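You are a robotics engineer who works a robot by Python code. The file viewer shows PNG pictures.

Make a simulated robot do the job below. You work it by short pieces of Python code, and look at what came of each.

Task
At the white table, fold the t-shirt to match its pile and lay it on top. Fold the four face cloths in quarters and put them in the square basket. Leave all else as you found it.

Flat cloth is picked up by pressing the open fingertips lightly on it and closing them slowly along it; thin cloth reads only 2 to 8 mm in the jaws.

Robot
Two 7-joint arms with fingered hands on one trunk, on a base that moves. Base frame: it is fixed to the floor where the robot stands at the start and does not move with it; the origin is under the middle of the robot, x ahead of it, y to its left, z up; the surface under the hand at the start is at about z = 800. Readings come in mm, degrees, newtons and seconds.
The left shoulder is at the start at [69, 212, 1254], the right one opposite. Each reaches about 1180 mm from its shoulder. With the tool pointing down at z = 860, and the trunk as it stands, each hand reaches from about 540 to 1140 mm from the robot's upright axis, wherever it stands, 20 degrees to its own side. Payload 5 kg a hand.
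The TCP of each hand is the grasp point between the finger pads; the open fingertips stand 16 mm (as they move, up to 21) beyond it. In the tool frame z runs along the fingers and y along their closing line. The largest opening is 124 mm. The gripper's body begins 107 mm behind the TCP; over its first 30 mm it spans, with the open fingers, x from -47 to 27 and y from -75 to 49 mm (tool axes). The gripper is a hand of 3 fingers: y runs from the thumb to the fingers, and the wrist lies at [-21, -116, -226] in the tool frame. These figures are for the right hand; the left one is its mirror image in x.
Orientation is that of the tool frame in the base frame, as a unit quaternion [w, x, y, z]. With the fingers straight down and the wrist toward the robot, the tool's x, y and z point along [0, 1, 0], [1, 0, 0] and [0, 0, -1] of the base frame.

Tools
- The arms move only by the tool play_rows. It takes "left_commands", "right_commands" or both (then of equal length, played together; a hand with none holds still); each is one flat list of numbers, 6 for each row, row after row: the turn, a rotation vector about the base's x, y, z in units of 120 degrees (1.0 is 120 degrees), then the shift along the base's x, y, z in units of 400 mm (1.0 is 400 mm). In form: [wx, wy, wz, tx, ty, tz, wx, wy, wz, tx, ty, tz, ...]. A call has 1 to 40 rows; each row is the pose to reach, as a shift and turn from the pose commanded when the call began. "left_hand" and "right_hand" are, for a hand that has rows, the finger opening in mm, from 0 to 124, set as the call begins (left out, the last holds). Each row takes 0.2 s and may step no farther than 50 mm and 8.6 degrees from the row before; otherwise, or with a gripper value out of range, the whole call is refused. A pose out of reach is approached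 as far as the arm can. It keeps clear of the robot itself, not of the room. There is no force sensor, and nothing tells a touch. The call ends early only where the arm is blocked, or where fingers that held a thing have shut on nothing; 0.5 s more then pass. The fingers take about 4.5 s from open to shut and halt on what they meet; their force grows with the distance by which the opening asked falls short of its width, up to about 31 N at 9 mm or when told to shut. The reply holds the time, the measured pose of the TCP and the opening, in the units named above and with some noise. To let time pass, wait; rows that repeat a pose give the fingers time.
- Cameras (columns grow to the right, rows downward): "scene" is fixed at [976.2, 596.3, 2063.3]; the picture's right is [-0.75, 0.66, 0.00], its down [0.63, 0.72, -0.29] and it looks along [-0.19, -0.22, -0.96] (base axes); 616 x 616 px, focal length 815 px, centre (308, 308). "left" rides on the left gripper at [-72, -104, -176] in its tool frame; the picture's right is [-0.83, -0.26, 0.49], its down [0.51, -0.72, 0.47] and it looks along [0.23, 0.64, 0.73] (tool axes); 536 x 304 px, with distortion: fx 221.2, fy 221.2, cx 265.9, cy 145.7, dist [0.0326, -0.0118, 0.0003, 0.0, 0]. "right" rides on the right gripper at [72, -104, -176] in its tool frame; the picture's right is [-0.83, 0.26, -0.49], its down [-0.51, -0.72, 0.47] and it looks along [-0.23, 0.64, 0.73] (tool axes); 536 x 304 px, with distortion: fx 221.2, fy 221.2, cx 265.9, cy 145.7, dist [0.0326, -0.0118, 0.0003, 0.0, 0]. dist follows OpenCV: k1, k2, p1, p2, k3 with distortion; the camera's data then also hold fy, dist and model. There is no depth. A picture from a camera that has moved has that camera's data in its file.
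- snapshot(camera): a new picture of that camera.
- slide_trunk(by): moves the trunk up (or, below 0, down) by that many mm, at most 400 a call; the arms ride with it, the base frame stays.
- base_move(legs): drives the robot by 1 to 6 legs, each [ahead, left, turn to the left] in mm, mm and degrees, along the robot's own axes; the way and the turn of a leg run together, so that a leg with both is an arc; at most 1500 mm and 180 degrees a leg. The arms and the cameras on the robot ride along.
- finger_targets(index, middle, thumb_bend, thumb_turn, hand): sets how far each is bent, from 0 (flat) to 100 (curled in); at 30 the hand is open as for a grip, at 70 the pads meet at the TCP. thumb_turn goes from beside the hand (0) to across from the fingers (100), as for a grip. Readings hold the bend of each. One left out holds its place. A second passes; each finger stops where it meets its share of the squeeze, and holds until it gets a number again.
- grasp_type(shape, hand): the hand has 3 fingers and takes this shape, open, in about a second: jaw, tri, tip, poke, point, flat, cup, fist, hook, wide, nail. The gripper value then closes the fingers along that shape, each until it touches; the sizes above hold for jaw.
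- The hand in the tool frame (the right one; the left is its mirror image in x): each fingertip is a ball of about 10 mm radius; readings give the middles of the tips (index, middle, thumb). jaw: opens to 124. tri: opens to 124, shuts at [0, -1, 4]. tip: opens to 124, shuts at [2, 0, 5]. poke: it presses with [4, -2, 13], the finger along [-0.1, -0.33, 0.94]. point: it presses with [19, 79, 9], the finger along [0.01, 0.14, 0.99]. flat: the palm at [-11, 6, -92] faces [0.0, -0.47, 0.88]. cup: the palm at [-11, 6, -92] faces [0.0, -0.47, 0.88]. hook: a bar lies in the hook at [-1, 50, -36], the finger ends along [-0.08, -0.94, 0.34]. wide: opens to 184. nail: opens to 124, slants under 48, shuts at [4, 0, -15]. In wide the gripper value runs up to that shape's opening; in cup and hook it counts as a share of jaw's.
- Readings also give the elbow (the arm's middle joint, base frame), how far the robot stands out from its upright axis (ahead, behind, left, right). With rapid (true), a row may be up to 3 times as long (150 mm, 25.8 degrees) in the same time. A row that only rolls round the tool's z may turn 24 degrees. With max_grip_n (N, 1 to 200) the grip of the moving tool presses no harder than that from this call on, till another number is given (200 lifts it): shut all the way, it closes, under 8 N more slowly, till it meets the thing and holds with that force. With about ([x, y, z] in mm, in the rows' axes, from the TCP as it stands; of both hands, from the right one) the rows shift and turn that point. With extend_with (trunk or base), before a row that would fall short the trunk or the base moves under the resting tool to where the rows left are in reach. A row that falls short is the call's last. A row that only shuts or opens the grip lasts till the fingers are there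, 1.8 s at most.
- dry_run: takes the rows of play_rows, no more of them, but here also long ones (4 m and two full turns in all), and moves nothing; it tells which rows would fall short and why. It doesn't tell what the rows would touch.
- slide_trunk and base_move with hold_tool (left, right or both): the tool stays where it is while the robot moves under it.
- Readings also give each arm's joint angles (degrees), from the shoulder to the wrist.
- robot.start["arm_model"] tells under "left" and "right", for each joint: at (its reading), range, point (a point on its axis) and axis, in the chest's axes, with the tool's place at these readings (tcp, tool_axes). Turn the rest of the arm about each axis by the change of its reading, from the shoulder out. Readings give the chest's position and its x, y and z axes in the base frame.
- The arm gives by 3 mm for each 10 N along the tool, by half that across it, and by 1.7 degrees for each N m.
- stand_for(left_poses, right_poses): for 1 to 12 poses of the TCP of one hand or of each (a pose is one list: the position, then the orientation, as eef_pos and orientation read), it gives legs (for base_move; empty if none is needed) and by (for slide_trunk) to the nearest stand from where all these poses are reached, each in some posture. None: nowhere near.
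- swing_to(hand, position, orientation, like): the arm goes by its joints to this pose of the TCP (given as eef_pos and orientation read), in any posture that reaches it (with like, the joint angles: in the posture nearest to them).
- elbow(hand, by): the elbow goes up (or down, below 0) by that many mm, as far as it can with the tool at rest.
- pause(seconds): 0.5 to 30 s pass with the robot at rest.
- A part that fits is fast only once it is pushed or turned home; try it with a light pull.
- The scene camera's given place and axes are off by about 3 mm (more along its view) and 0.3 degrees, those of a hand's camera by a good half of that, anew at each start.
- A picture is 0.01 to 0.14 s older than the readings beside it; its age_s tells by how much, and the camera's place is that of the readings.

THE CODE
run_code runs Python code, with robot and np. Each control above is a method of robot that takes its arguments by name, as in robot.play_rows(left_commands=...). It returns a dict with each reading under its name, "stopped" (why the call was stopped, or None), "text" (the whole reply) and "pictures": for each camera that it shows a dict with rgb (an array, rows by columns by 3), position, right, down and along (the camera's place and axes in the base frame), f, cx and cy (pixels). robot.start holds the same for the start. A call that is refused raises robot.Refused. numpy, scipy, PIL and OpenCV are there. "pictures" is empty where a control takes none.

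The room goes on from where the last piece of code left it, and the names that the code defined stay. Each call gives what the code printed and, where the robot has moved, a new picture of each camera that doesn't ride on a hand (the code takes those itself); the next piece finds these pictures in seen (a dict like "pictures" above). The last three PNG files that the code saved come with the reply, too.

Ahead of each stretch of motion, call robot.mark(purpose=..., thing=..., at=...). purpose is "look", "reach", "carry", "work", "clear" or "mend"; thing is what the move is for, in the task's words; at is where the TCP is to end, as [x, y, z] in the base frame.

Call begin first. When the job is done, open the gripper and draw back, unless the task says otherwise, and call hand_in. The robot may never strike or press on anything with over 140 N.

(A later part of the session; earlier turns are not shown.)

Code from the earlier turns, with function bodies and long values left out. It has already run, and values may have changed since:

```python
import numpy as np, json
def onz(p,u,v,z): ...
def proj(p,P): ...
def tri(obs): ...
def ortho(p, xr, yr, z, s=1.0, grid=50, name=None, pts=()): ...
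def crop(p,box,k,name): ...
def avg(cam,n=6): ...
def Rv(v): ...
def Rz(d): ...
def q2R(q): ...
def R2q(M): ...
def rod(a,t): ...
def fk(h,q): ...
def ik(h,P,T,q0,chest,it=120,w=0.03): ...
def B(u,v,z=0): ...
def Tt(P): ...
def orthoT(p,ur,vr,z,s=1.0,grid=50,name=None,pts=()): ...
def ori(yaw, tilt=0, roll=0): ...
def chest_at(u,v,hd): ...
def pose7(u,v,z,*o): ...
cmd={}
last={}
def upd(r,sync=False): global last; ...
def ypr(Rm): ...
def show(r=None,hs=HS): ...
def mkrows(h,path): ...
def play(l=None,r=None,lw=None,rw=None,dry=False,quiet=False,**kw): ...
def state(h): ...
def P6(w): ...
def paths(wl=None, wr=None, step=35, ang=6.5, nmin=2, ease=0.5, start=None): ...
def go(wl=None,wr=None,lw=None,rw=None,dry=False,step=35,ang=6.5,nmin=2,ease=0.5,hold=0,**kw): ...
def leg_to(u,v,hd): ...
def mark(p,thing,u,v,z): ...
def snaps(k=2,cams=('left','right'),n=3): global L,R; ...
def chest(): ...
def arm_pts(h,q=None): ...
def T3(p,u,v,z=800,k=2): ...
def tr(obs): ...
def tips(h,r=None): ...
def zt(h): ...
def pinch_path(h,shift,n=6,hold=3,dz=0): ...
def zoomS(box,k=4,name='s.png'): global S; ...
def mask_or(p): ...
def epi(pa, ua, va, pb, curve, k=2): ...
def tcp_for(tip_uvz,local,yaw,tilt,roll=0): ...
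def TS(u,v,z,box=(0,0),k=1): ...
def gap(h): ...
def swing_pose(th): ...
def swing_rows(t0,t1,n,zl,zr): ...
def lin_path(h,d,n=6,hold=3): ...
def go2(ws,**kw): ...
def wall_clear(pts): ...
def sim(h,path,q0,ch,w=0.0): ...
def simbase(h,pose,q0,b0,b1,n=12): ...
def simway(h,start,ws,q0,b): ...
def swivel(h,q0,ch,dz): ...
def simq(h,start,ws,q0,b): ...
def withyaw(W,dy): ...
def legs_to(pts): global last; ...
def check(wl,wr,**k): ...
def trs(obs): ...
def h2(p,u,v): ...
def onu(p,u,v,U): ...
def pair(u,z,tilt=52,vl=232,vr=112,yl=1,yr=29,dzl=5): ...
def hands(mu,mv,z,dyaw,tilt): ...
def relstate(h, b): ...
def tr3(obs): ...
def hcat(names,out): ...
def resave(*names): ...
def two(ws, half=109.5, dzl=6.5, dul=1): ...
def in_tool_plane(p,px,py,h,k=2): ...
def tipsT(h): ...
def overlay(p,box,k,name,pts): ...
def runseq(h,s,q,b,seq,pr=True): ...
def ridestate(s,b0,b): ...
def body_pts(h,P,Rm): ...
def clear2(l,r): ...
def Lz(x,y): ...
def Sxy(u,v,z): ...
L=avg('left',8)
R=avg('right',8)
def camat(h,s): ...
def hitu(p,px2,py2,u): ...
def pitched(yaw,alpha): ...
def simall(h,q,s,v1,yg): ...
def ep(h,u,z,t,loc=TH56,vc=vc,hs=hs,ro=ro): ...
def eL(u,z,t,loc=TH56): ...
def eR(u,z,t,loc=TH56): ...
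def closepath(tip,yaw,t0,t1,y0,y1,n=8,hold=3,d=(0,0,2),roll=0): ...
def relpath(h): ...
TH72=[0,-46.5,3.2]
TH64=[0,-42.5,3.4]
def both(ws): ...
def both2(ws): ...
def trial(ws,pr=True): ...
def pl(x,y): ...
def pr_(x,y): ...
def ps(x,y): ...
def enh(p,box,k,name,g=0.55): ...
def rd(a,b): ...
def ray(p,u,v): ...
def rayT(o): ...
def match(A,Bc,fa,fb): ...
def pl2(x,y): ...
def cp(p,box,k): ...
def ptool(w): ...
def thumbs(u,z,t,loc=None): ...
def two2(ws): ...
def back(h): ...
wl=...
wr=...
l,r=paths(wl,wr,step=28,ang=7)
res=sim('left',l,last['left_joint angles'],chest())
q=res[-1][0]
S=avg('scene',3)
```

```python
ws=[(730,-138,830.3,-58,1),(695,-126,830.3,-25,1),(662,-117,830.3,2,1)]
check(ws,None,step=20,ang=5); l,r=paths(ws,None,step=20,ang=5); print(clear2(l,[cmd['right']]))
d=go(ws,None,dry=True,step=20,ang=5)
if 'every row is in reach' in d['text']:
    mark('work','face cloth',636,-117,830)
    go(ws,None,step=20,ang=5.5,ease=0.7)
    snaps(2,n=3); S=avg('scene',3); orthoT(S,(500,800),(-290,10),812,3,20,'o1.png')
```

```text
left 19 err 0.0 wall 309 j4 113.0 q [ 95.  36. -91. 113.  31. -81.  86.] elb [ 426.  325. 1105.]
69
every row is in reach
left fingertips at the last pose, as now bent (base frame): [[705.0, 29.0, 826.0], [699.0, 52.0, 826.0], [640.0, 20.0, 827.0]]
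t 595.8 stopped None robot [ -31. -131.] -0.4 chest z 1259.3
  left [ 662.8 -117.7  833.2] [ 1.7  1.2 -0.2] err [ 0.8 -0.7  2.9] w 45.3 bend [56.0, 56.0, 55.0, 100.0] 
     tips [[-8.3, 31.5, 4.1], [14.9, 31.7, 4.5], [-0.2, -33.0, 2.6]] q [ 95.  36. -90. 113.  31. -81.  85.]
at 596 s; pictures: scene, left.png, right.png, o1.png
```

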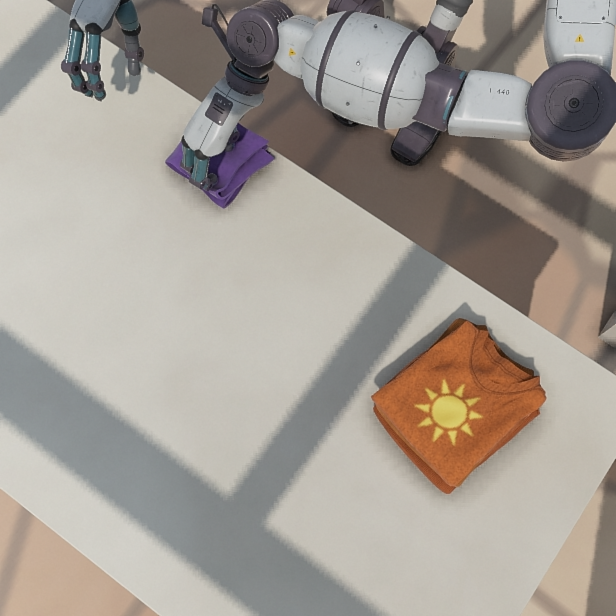

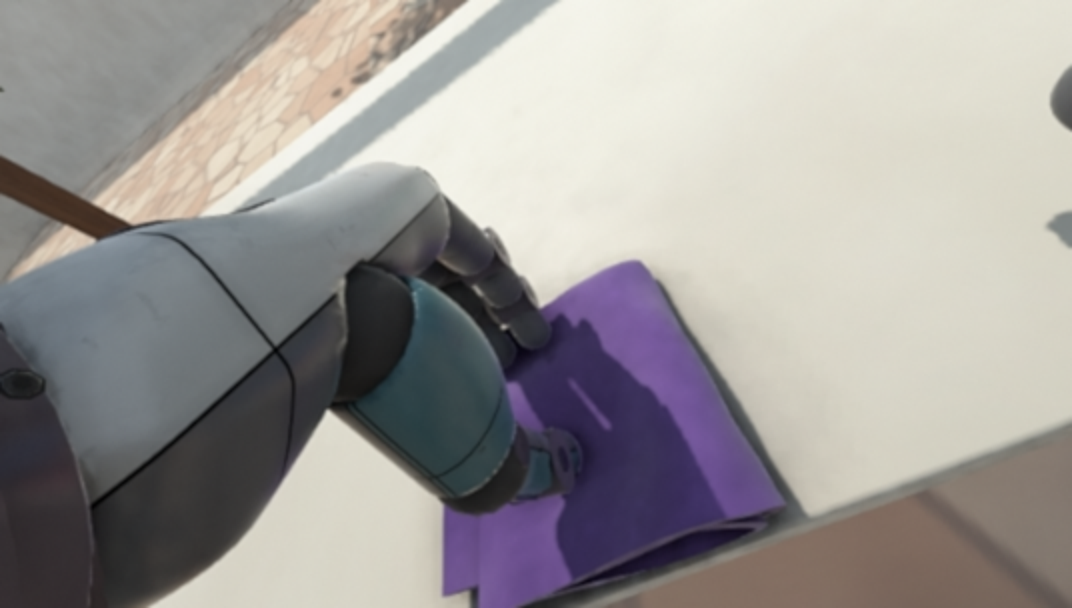

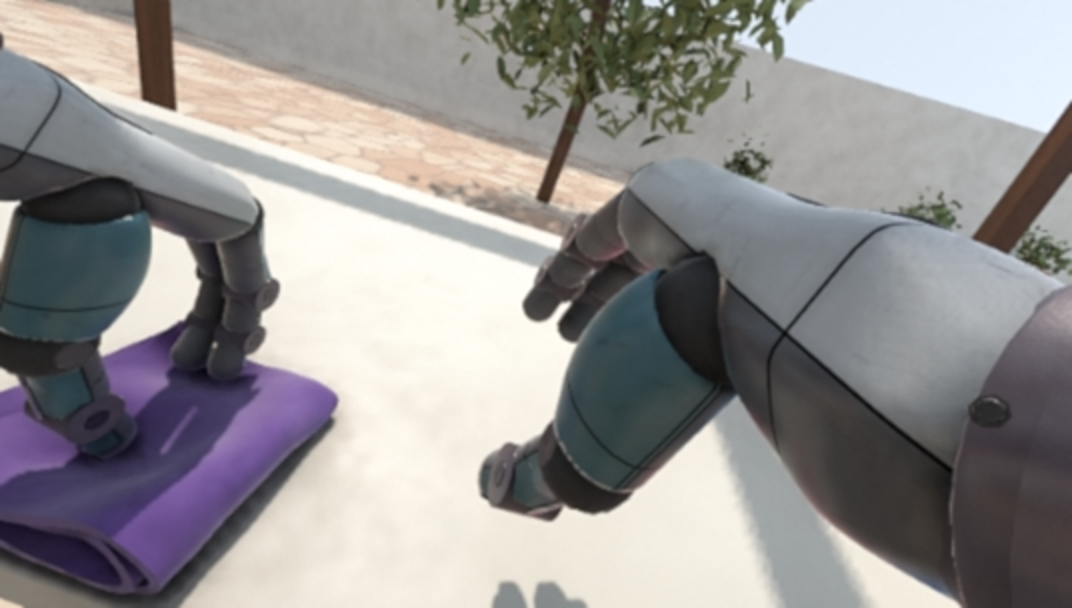

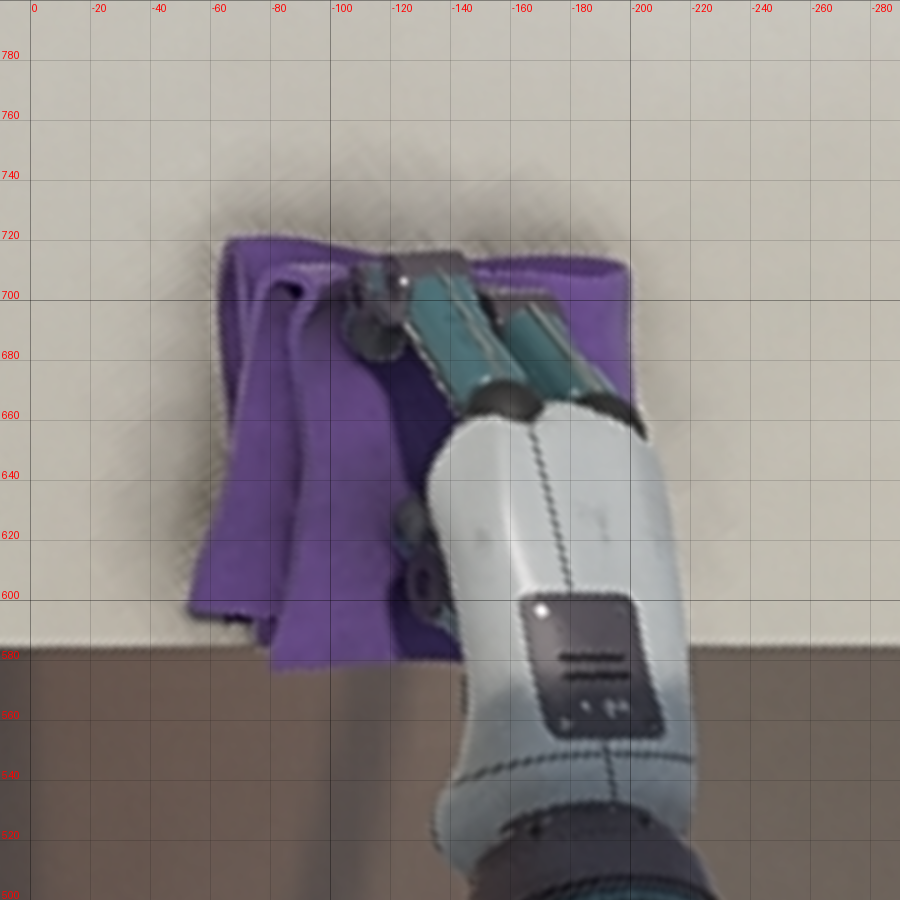

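```python
go([(627,-117,830.3,1.5,1)],None,step=14,ease=1,quiet=True)
print(TH64,TH72)
vl,vr=-95,-174
a,b_=eL(516,776,56,TH64),eR(516,776,56,TH72); print(np.round(a),np.round(b_))
wl=[(626,-114,858,1,4,-3),(590,-100,880,0,26,-17),(538,vl,872,0,46,-23),(508,vl,842,0,55,-23),a]
wr=[(655,-290,898,0,28,21),(605,-240,885,0,34,23),(542,-190,868,0,46,23),(509,vr,839,0,55,23),b_]
check(wl,wr); l,r=paths(wl,wr,step=30,ease=0.9); print(clear2(l,r)); d=go(wl,wr,dry=True)
S=avg('scene',3); orthoT(S,(500,800),(-290,10),812,3,20,'o1.png')
```

```text
[0, -42.5, 3.4] [0, -46.5, 3.2]
[537. -94. 813.   0.  56. -23.] [ 539. -175.  810.    0.   56.   23.]
left 11 err 0.0 wall 151 j4 134.0 q [ 65.  50. -98. 123. -68. -70. 123.] elb [251. 423. 989.]
right 11 err 0.0 wall 898 j4 133.0 q [  74.   49. -108.  122.  -66.  -74.  127.] elb [ 279. -683. 1015.]
cams 85
24
every row is in reach
left fingertips at the last pose, as now bent (base frame): [[565.0, 18.0, 839.0], [567.0, 42.0, 834.0], [530.0, 18.0, 784.0]]
right fingertips at the last pose, as now bent (base frame): [[587.0, -40.0, 847.0], [599.0, -60.0, 842.0], [541.0, -59.0, 770.0]]
at 597 s; pictures: scene, o1.png
```

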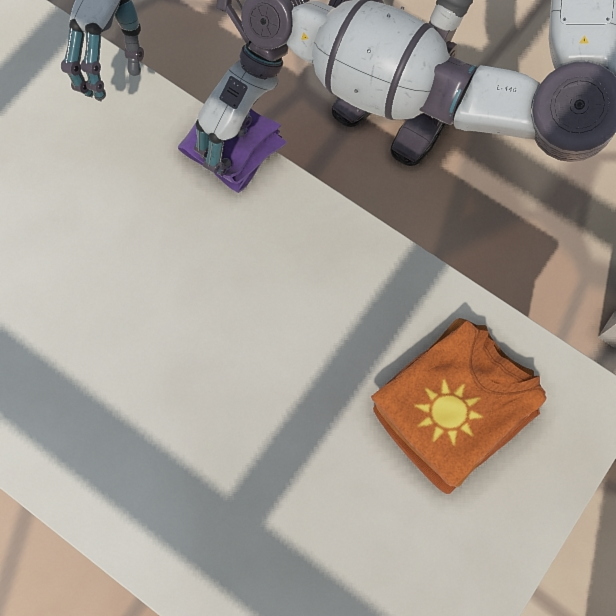

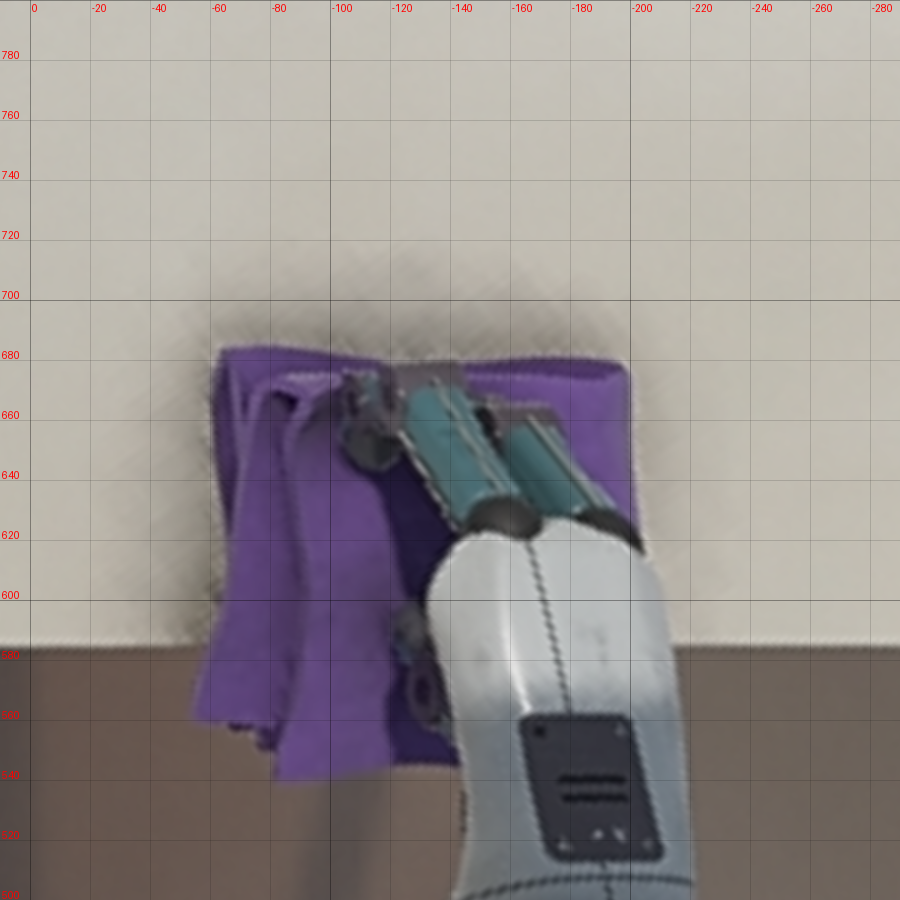

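```python
a,b_=eL(516,776,56,TH64),eR(516,780,56,TH72)
mark('reach','face cloth',*b_[:3])
wl=[(626,-114,856,1,4,-3),(590,-100,880,0,26,-17),(538,vl,872,0,46,-23),(508,vl,842,0,55,-23),a]
wr=[(660,-298,899,0,27,21),(605,-240,887,0,34,23),(542,-190,870,0,46,23),(509,vr,843,0,55,23),b_]
l,r=paths(wl,wr,step=28,ease=0.9); print(len(l),clear2(l,r),[round(Tt(p[0])[2]) for p in l[:4]])
k=next(i for i,p in enumerate(l) if Tt(p[0])[2]>842)+1
play(l[:k],r[:k],quiet=True); play(l[k:],r[k:],lw=64)
snaps(2,n=3); print(tipsT('left').round(),tipsT('right').round())
```

```text
14 24 [838, 853, 862, 870]
t 600.9 stopped None robot [ -31. -131.] -0.4 chest z 1260.9
  left [536.8 -94.5 812.9] [ -0.1  56.  -22.9] err [-0.4 -0.8 -0.1] w 61.0 bend [49.0, 49.0, 50.0, 100.0] 
     tips [[-8.1, 40.9, 5.7], [14.4, 42.1, 5.7], [0.3, -42.8, 4.4]] q [ 66.  50. -99. 123. -68. -70. 123.]
  right [ 537.7 -177.1  813.9] [-0.3 55.9 23.2] err [-0.8 -1.8  0.2] w 69.7 bend [47.0, 47.0, 48.0, 100.0] 
     tips [[9.2, 45.2, 5.2], [-15.7, 44.6, 4.8], [0.3, -45.3, 3.6]] q [  75.   49. -109.  123.  -66.  -74.  127.]
[[ 561. -104.  846.]
 [ 569.  -84.  842.]
 [ 516.  -96.  775.]] [[ 564. -167.  851.]
 [ 571. -190.  845.]
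 [ 515. -175.  775.]]
at 601 s; pictures: scene, left.png, right.png
```

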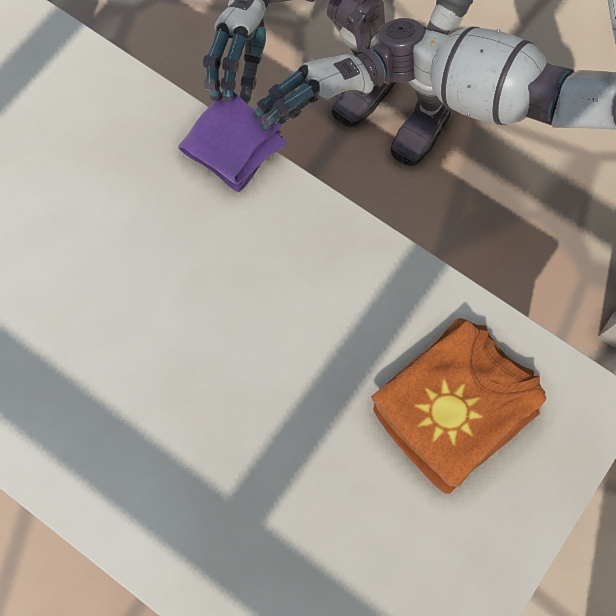

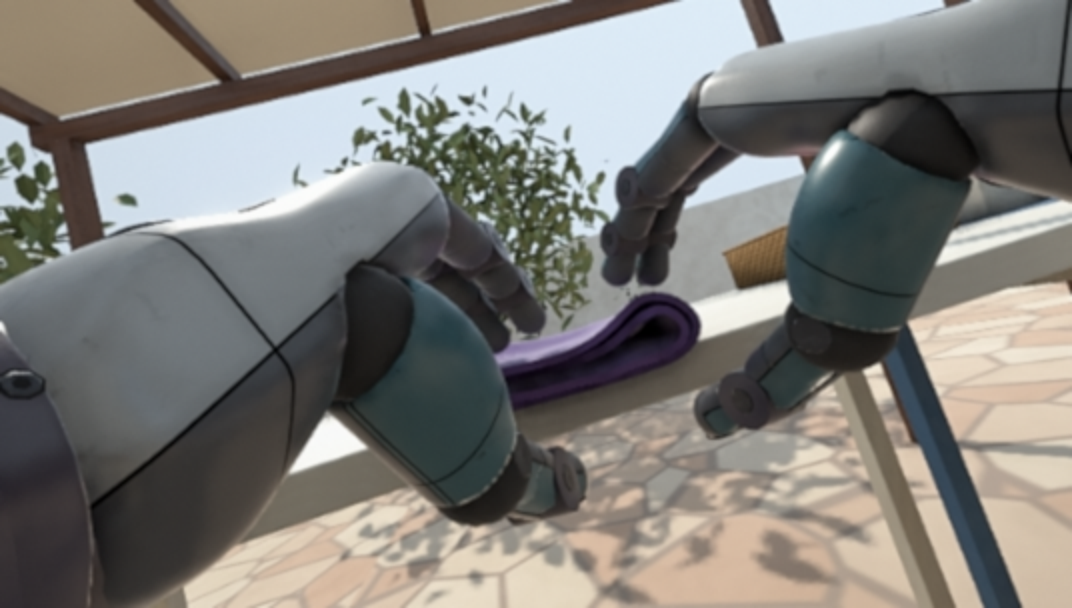

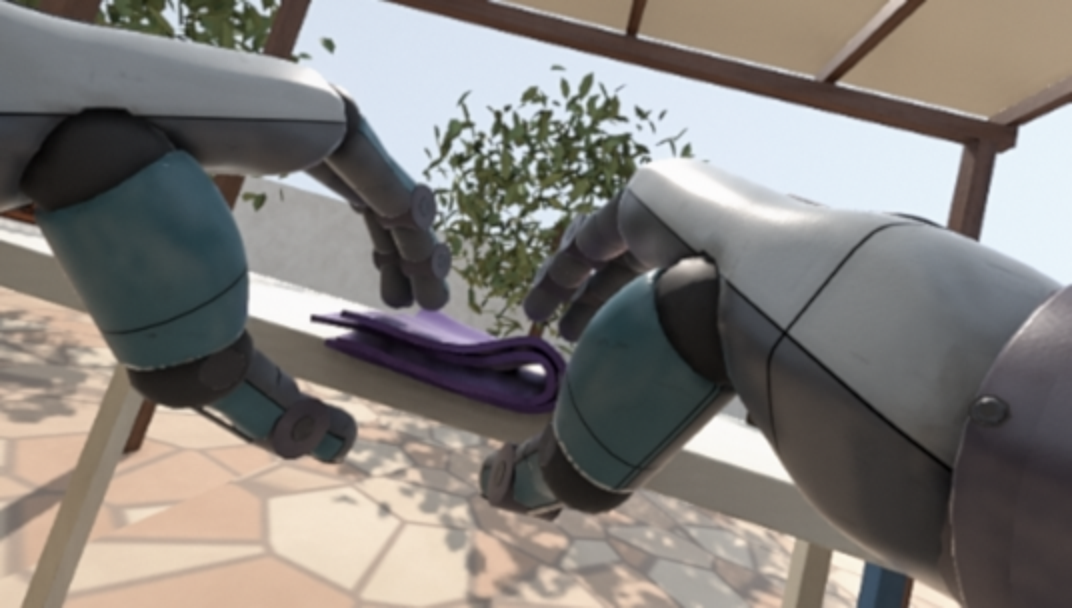

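```python
for x in [(326,343),(430,383),(530,413),(565,385),(535,335)]: print(hitu(R,*x,549).round(),end=' ')
for x in [(515,408),(600,386),(680,357),(700,325),(660,292)]: print(hitu(L,*x,549).round(),end=' ')
vl,vr=-94,-170
WL=[(542,776,56),(563,778,56),(565,797,56),(568,808,57)]; WR=[(542,780,56),(563,781,56),(565,797,56),(568,808,57)]
wl,wr=[eL(*w,TH64) for w in WL],[eR(*w,TH72) for w in WR]
l,r=paths(wl,wr,step=14,ease=0.6); print(clear2(l,r))
play(l,r,quiet=True)
print(tipsT('left').round(),tipsT('right').round())
snaps(2,n=2); S=avg('scene',3); orthoT(S,(500,800),(-290,10),816,3,20,'o1.png')
```

```text
[549. -67. 802.] [ 549. -126.  798.] [ 549. -179.  799.] [ 549. -192.  818.] [ 549. -170.  837.] [549. -85. 803.] [ 549. -129.  801.] [ 549. -174.  803.] [ 549. -189.  815.] [ 549. -175.  838.] 24
[[ 612. -103.  879.]
 [ 620.  -82.  875.]
 [ 568.  -95.  808.]] [[ 614. -162.  879.]
 [ 622. -185.  874.]
 [ 567. -171.  802.]]
at 603 s; pictures: scene, left.png, right.png, o1.png
```

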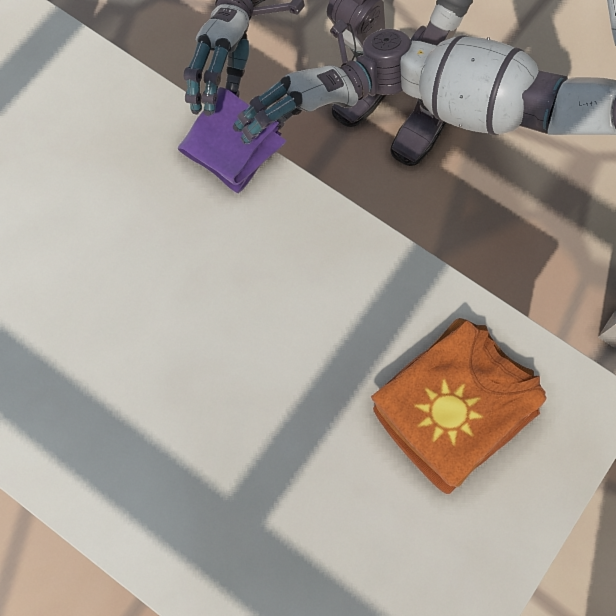

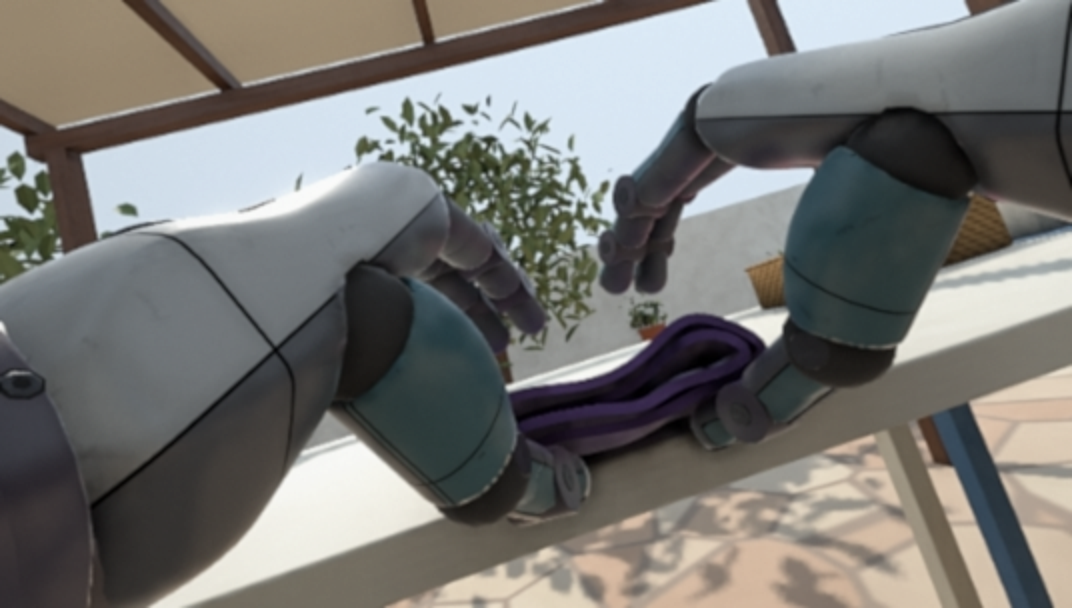

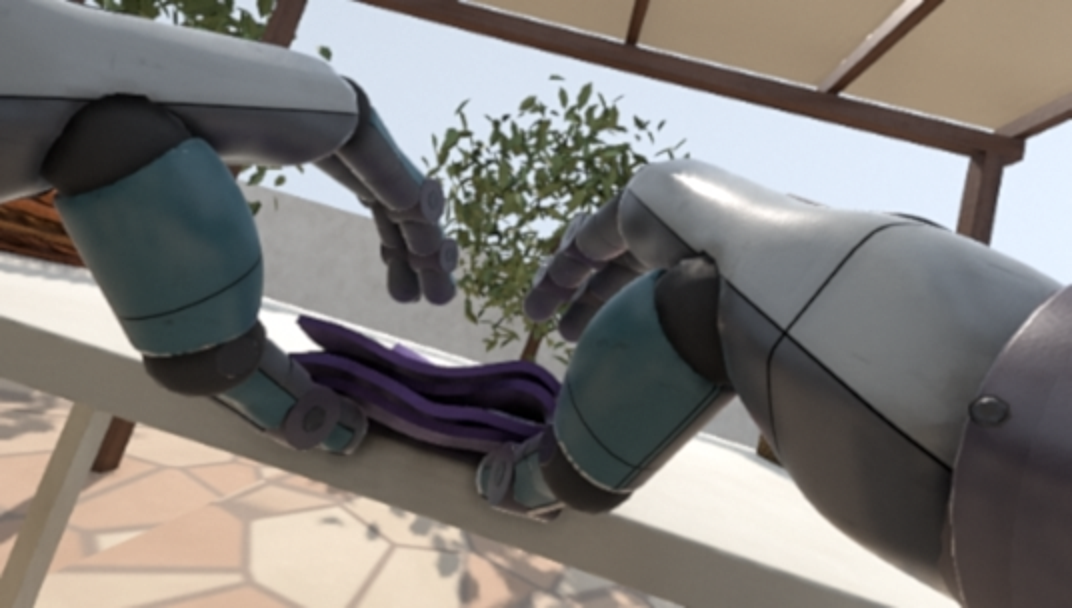

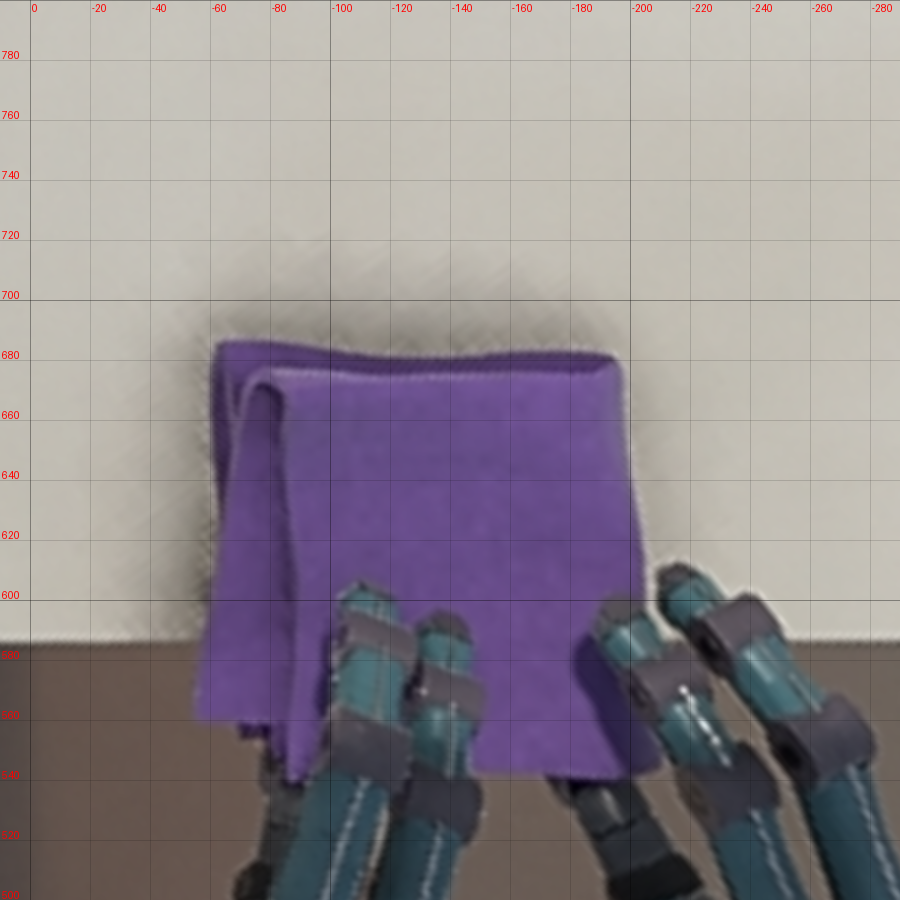

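```python
play(closepath((568,vl,808),0,57,57,-42.5,-18,n=9,d=(0,0,5),roll=-23),closepath((567,vr,801.5),0,57,57,-45.5,-18,n=9,d=(0,0,5),roll=23),lw=0,rw=0)
print(gap('left'),gap('right'),state('left').round(1),state('right').round(1))
snaps(2,n=2); S=avg('scene',3); orthoT(S,(500,800),(-290,10),816,3,20,'o1.png')
```

```text
t 605.8 stopped None robot [ -30. -131.] -0.4 chest z 1259.7
  left [575.1 -92.8 830.6] [  0.1  57.1 -23. ] err [ 0.3 -0.3  0.5] w 3.9 bend [70.0, 70.0, 66.0, 100.0] 
     tips [[-8.6, 8.6, 4.3], [14.6, 9.6, 6.2], [-0.9, -17.8, 3.8]] q [ 68.  50. -96. 121. -65. -67. 124.]
  right [ 573.2 -173.3  824.8] [-0.1 57.  22.9] err [-0.5 -1.7  1.2] w 0.0 bend [69.0, 70.0, 68.0, 100.0] 
     tips [[8.8, 8.5, 5.6], [-15.6, 7.4, 5.4], [-0.4, -23.4, 4.4]] q [  78.   48. -108.  121.  -64.  -73.  128.]
[27.5 31.6] [33.2 34.4] [574.7 -92.4 830.1   0.   57.  -23. ] [ 573.7 -171.6  823.6   -0.    57.    23. ]
at 607 s; pictures: scene, left.png, right.png, o1.png
```

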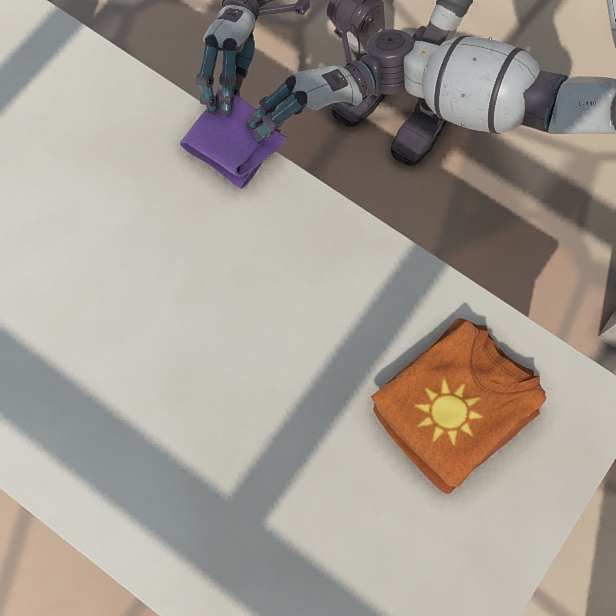

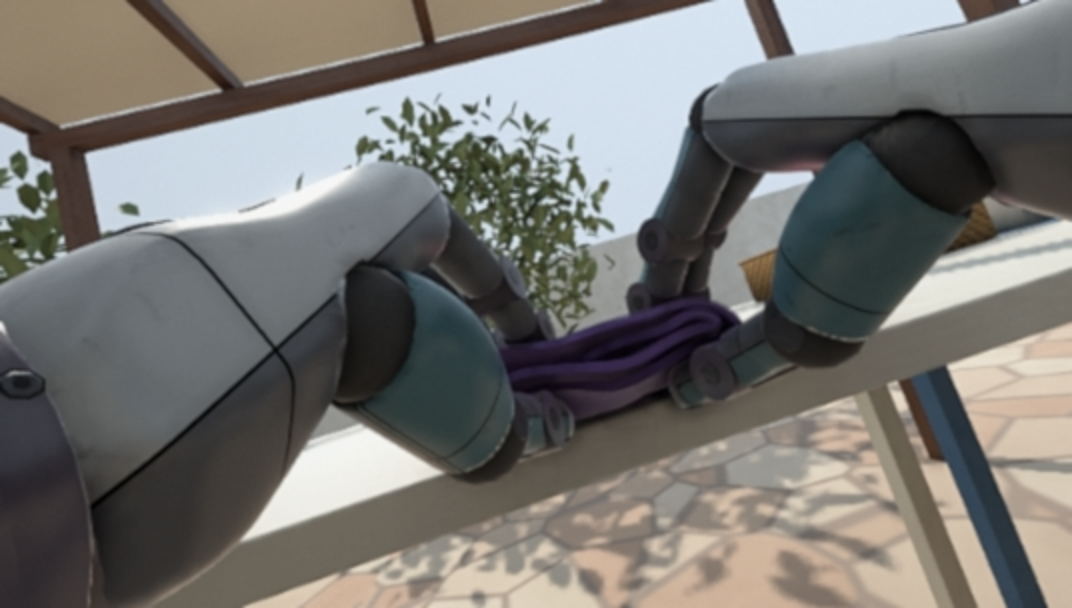

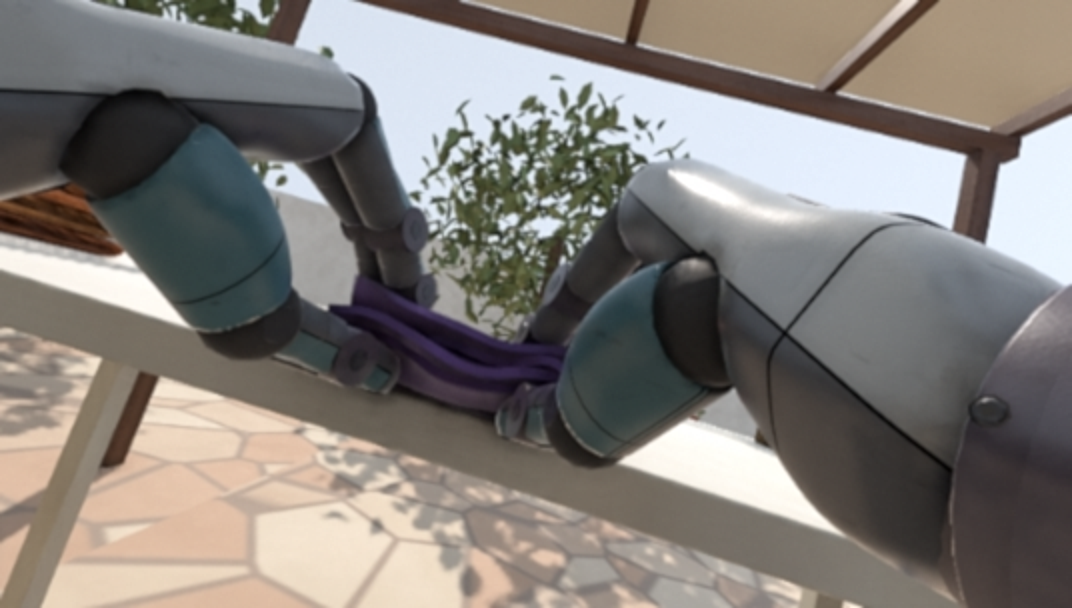

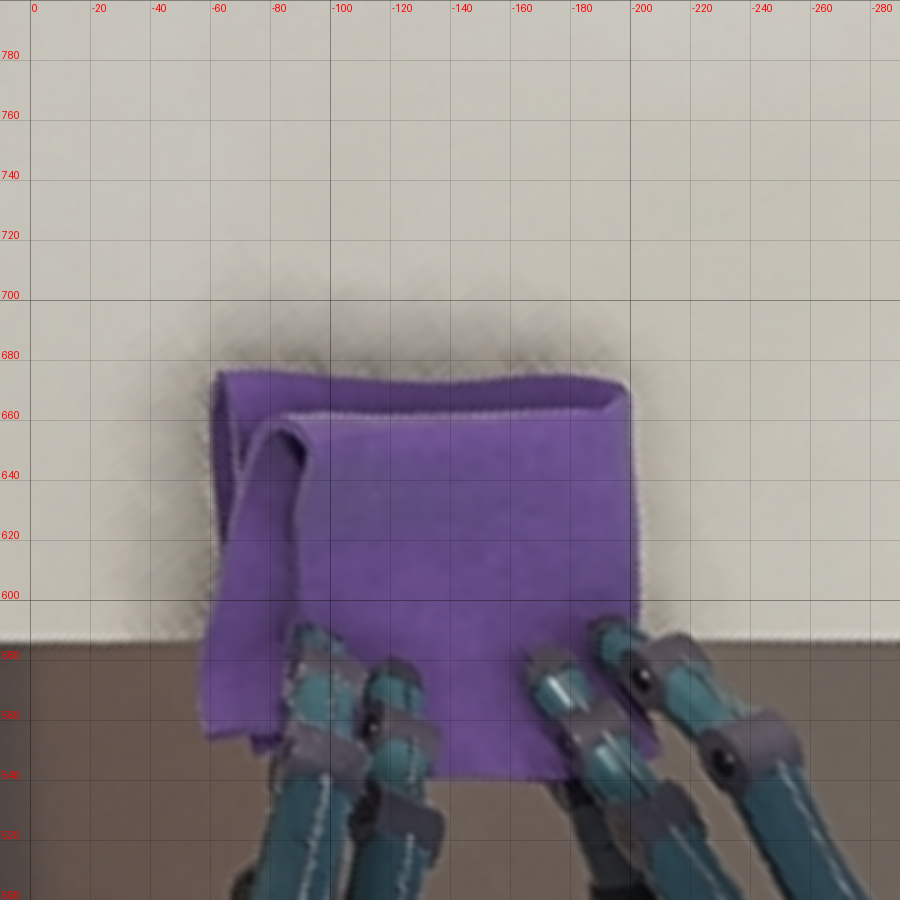

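```python
dv=-79.2
lift=[(581,-92.4,858,55,0),(625,-92.4,935,46,0),(730,-92.4,1005,36,0)]
wl,wr=both2(lift); check(wl,wr,step=28); l,r=paths(wl,wr,step=28); print(clear2(l,r))
Q={h:sim(h,pp,last[h+'_joint angles'],chest())[-1][0] for h,pp in (('left',l),('right',r))}
b0=(-30,-131,-0.4)
for b in [(-28,-517,0),(60,-570,0),(120,-570,0),(120,-600,0),(160,-620,0)]:
    print(b)
    place=[(900,-630,1020,34,0),(1050,-662,1010,30,0),(1055,-662,985,28,0),(1010,-662,950,25,0),(970,-662,915,23,0)]
    pl_,pr2=both2(place)
    for h,s,ws in (('left',wl[-1],pl_),('right',wr[-1],pr2)):
        s=ridestate(s,b0,b); q,info=simq(h,s,ws,Q[h],b); print('  ',h,s[:3].round(),q.round(),info)
```

```text
left 9 err 0.0 wall 162 j4 131.0 q [ 96.  51. -87. 123.  -3. -54. 103.] elb [ 355.  425. 1137.]
right 9 err 0.0 wall 903 j4 130.0 q [105.  49. -98. 122.  -5. -54. 111.] elb [ 364. -686. 1178.]
cams 84
24
(-28, -517, 0)
   left [ 732. -473. 1005.] [102.  14. -91.  67.  21. -36.  93.] {'err': 0.0, 'wall': 578, 'j4': 120, 'j6': (-55, -26), 'j2': 6, 'elb': [502.0, -224.0, 1136.0]}
   right [ 731. -552.  998.] [ 114.   42. -114.   74.   18.   -9.  107.] {'err': 0.0, 'wall': 1332, 'j4': 121, 'j6': (-51, -1), 'j2': 33, 'elb': [420.0, -1023.0, 1228.0]}
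(60, -570, 0)
   left [ 820. -526. 1005.] [ 99.  26. -90.  88.  14. -45.  97.] {'err': 0.0, 'wall': 657, 'j4': 121, 'j6': (-56, -37), 'j2': 21, 'elb': [558.0, -180.0, 1122.0]}
   right [ 819. -605.  998.] [ 110.   49. -106.   92.   13.  -23.  105.] {'err': 0.0, 'wall': 1397, 'j4': 121, 'j6': (-51, -17), 'j2': 42, 'elb': [469.0, -1116.0, 1206.0]}
(120, -570, 0)
   left [ 880. -526. 1005.] [ 97.  29. -89.  98.  11. -51.  99.] {'err': 0.0, 'wall': 679, 'j4': 122, 'j6': (-61, -45), 'j2': 25, 'elb': [602.0, -155.0, 1110.0]}
   right [ 879. -605.  998.] [ 107.   54. -104.  103.    9.  -29.  106.] {'err': 0.0, 'wall': 1397, 'j4': 122, 'j6': (-51, -23), 'j2': 49, 'elb': [494.0, -1147.0, 1199.0]}
(120, -600, 0)
   left [ 880. -556. 1005.] [ 97.  32. -89. 100.  11. -50.  99.] {'err': 0.0, 'wall': 706, 'j4': 122, 'j6': (-59, -43), 'j2': 28, 'elb': [592.0, -161.0, 1115.0]}
   right [ 879. -635.  998.] [ 107.   52. -103.  103.    9.  -32.  107.] {'err': 0.0, 'wall': 1427, 'j4': 122, 'j6': (-51, -26), 'j2': 46, 'elb': [509.0, -1163.0, 1194.0]}
(160, -620, 0)
   left [ 920. -576. 1005.] [ 96.  36. -89. 107.   9. -52. 100.] {'err': 0.0, 'wall': 735, 'j4': 124, 'j6': (-61, -46), 'j2': 33, 'elb': [612.0, -151.0, 1112.0]}
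   right [ 919. -655.  998.] [ 105.   53. -102.  109.    7.  -37.  108.] {'err': 0.0, 'wall': 1448, 'j4': 126, 'j6': (-53, -32), 'j2': 48, 'elb': [540.0, -1191.0, 1187.0]}
at 607 s; pictures: none, as the robot has not moved
```

```python
lift=[(581,-92.4,858,55,0),(625,-92.4,940,46,0),(720,-92.4,1018,36,0)]
wl,wr=both2(lift); d=go(wl,wr,dry=True,step=28)
if 'every row is in reach' in d['text']:
    mark('carry','face cloth',965,-741,908)
    go(wl,wr,step=28,ease=0.9); print(gap('left'),gap('right'))
    snaps(2,n=2)
```

```text
every row is in reach
left fingertips at the last pose, as now bent (base frame): [[733.0, 56.0, 1023.0], [734.0, 79.0, 1015.0], [712.0, 60.0, 1006.0]]
right fingertips at the last pose, as now bent (base frame): [[742.0, -2.0, 1013.0], [753.0, -25.0, 1006.0], [726.0, -15.0, 996.0]]
t 609.2 stopped None robot [ -31. -131.] -0.4 chest z 1259.4
  left [ 719.1  -93.4 1018.2] [ -0.3  36.  -22.9] err [-0.9 -1.   0.2] w 1.3 bend [70.0, 70.0, 66.0, 100.0] 
     tips [[-10.1, 9.2, 5.0], [15.0, 8.1, 5.0], [-1.1, -16.4, 4.0]] q [ 97.  51. -87. 125.  -2. -55. 103.]
  right [ 718.3 -172.9 1011.5] [-0.  36.2 23.3] err [-0.7 -1.3  0. ] w 0.0 bend [70.0, 71.0, 67.0, 100.0] 
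     tips [[8.7, 5.1, 4.9], [-17.5, 6.1, 3.8], [-0.6, -19.5, 4.9]] q [105.  50. -98. 124.  -4. -55. 111.]
[27.2 29.3] [26.3 30.7]
at 610 s; pictures: scene, left.png, right.png
```

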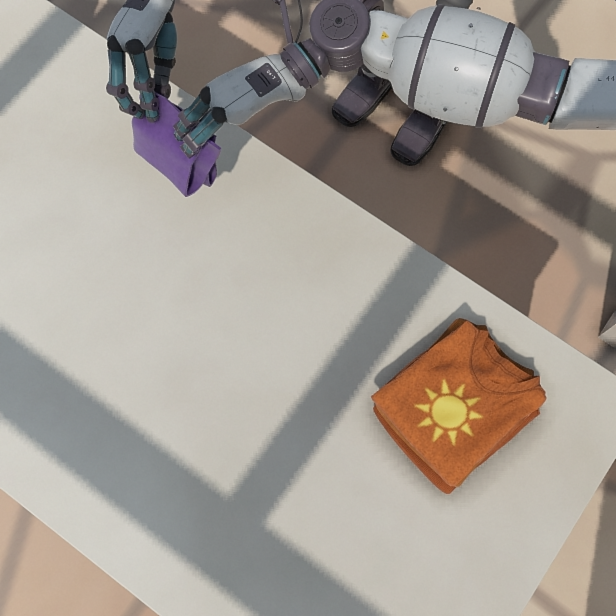

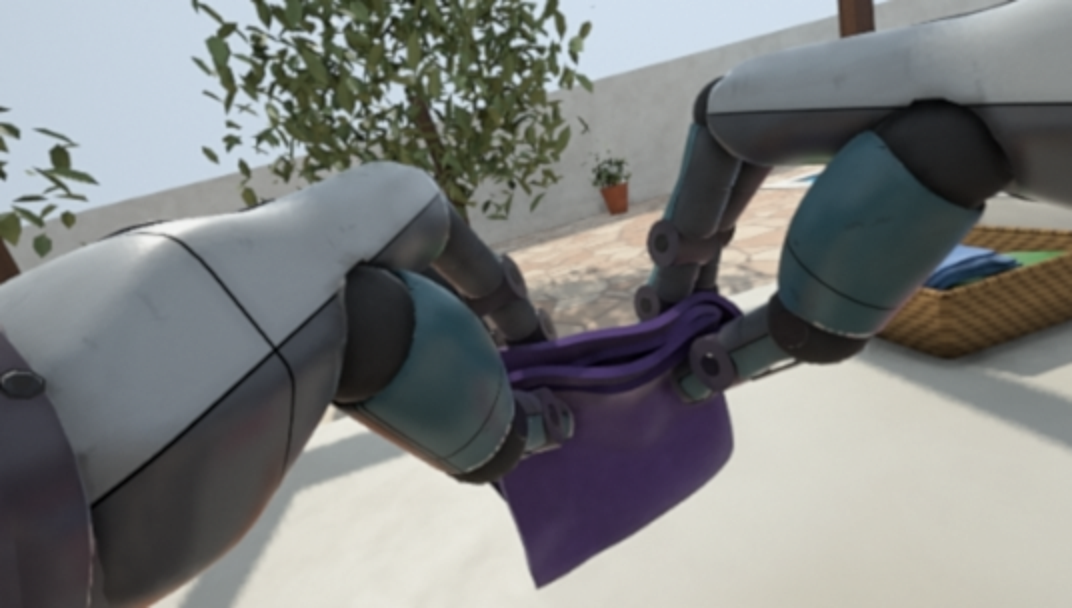

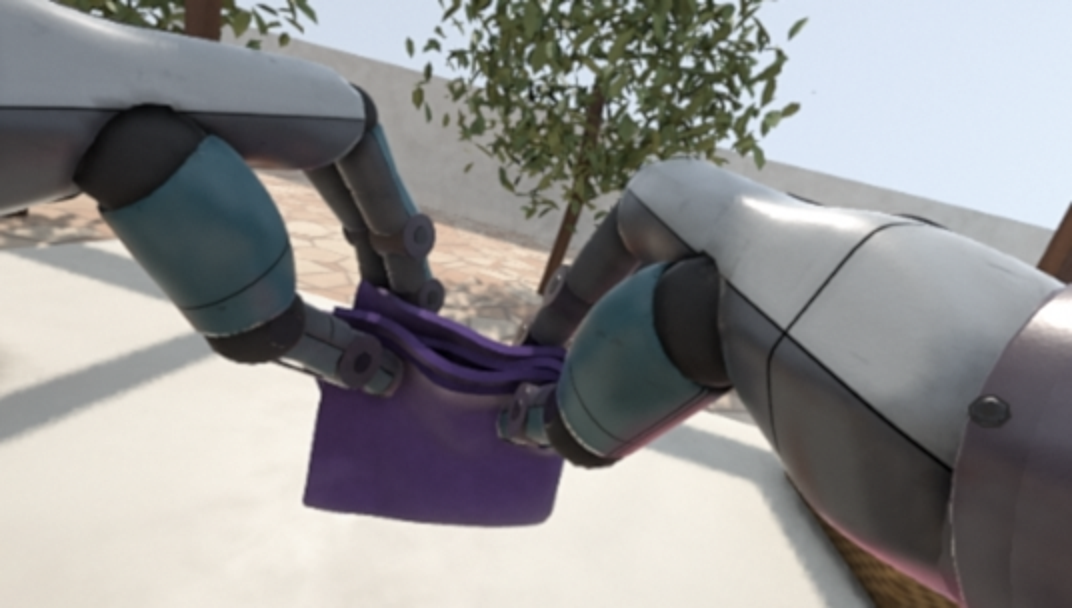

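```python
print(tr([(L,538,588),(R,304,505)]),tr([(L,728,462),(R,545,522)]))
b=(100,-570,0); print(relstate('left',b).round(),leg_to(*b))
upd(robot.base_move(legs=[leg_to(*b)]),True); show(); print(gap('left'),gap('right'))
snaps(2,n=3)
```

```text
(array([721.8, -67.6, 901.8]), [1.4, 1.4]) (array([ 757.8, -201.7,  909. ]), [0.5, 0.5])
[ 850. -526. 1018.    0.   36.  -23.] [132.05238707745806, -438.3385560576304, 0.40000000000000036]
t 614.1 stopped None robot [  98. -570.] -0.2 chest z 1259.6
  left [ 850.7 -523.8 1018.8] [  0.4  36.1 -22.9] err [0. 0. 0.] w 1.3 bend [70.0, 70.0, 66.0, 100.0] 
     tips [[-10.1, 9.2, 5.0], [15.0, 8.1, 5.0], [-1.1, -16.4, 4.0]] q [ 97.  51. -87. 124.  -2. -55. 103.]
  right [ 849.7 -603.  1012. ] [ 0.5 36.  23. ] err [0. 0. 0.] w 0.0 bend [70.0, 71.0, 67.0, 100.0] 
     tips [[8.7, 5.1, 4.9], [-17.4, 4.9, 4.9], [-0.6, -19.5, 4.9]] q [106.  50. -98. 124.  -4. -55. 110.]
[27.2 29.3] [26.3 29.6]
at 614 s; pictures: scene, left.png, right.png
```

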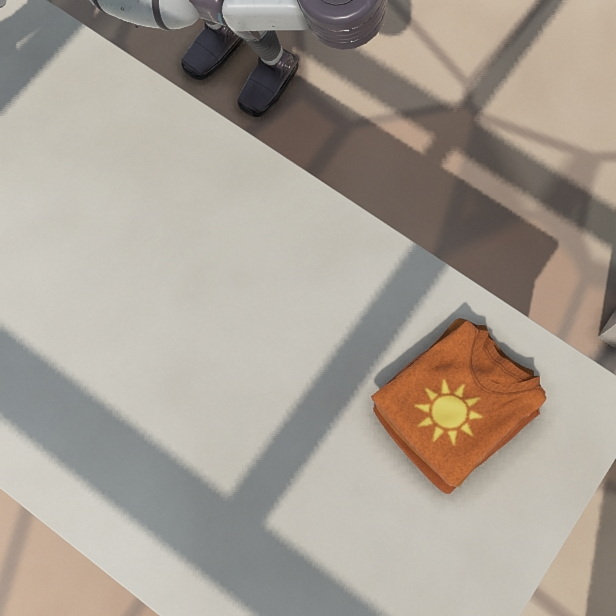

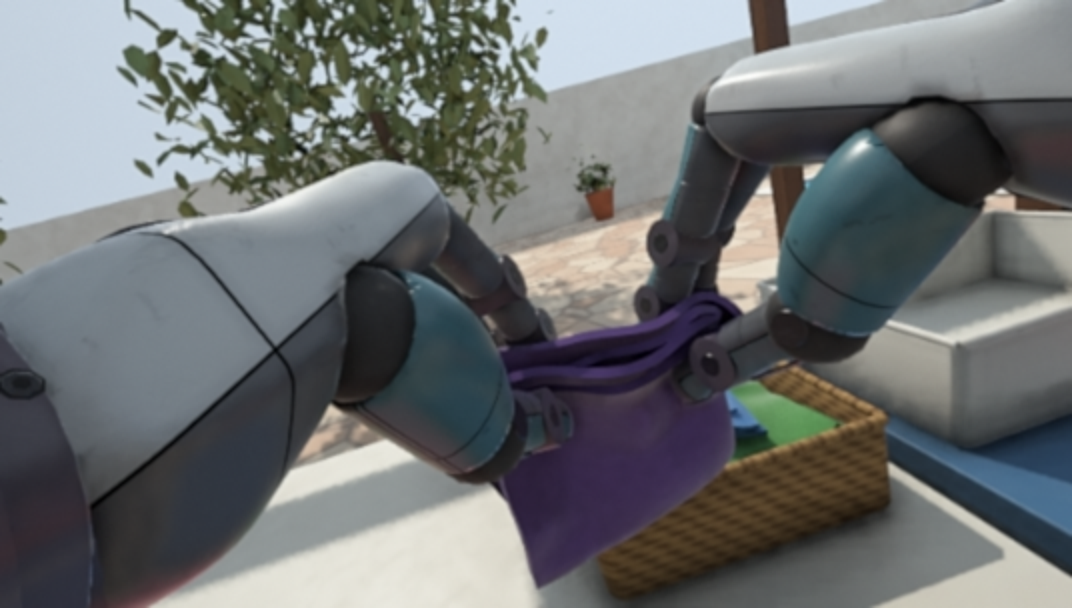

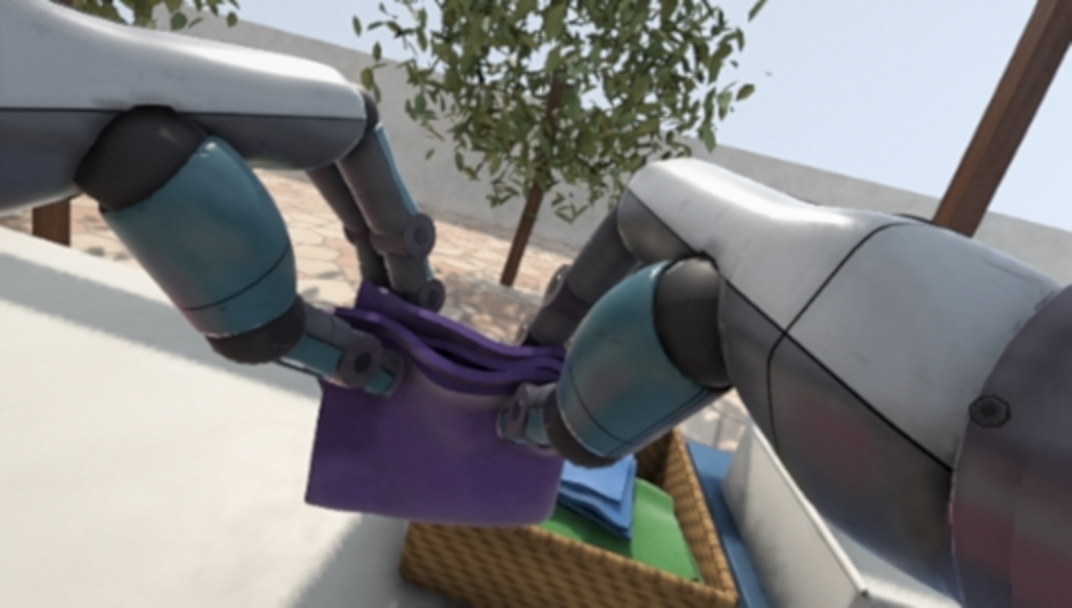

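```python
L5,R5=L,R
print('far right',tr([(L,795,367),(R,677,432)]),'near right',tr([(L,886,414),(R,741,606)]))
print('blue near right',tr([(L,766,433),(R,629,540)]),'green near right',tr([(L,840,423),(R,700,580)]),'green far right',tr([(L,757,381),(R,668,490)]))
orthoT(L,(880,1180),(-840,-500),881,3,20,'o1.png'); orthoT(R,(880,1180),(-840,-500),876,3,20,'o2.png')
```

```text
far right (array([ 875.9, -678.6,  984. ]), [14.4, 14.4]) near right (array([ 932.7, -783.1,  865.8]), [4.1, 4.1])
blue near right (array([ 981.9, -713.5,  844.6]), [2.4, 2.4]) green near right (array([ 962.4, -767.5,  847.5]), [2.5, 2.5]) green far right (array([1060.9, -757.5,  847.7]), [0.2, 0.2])
at 614 s; pictures: o1.png, o2.png
```

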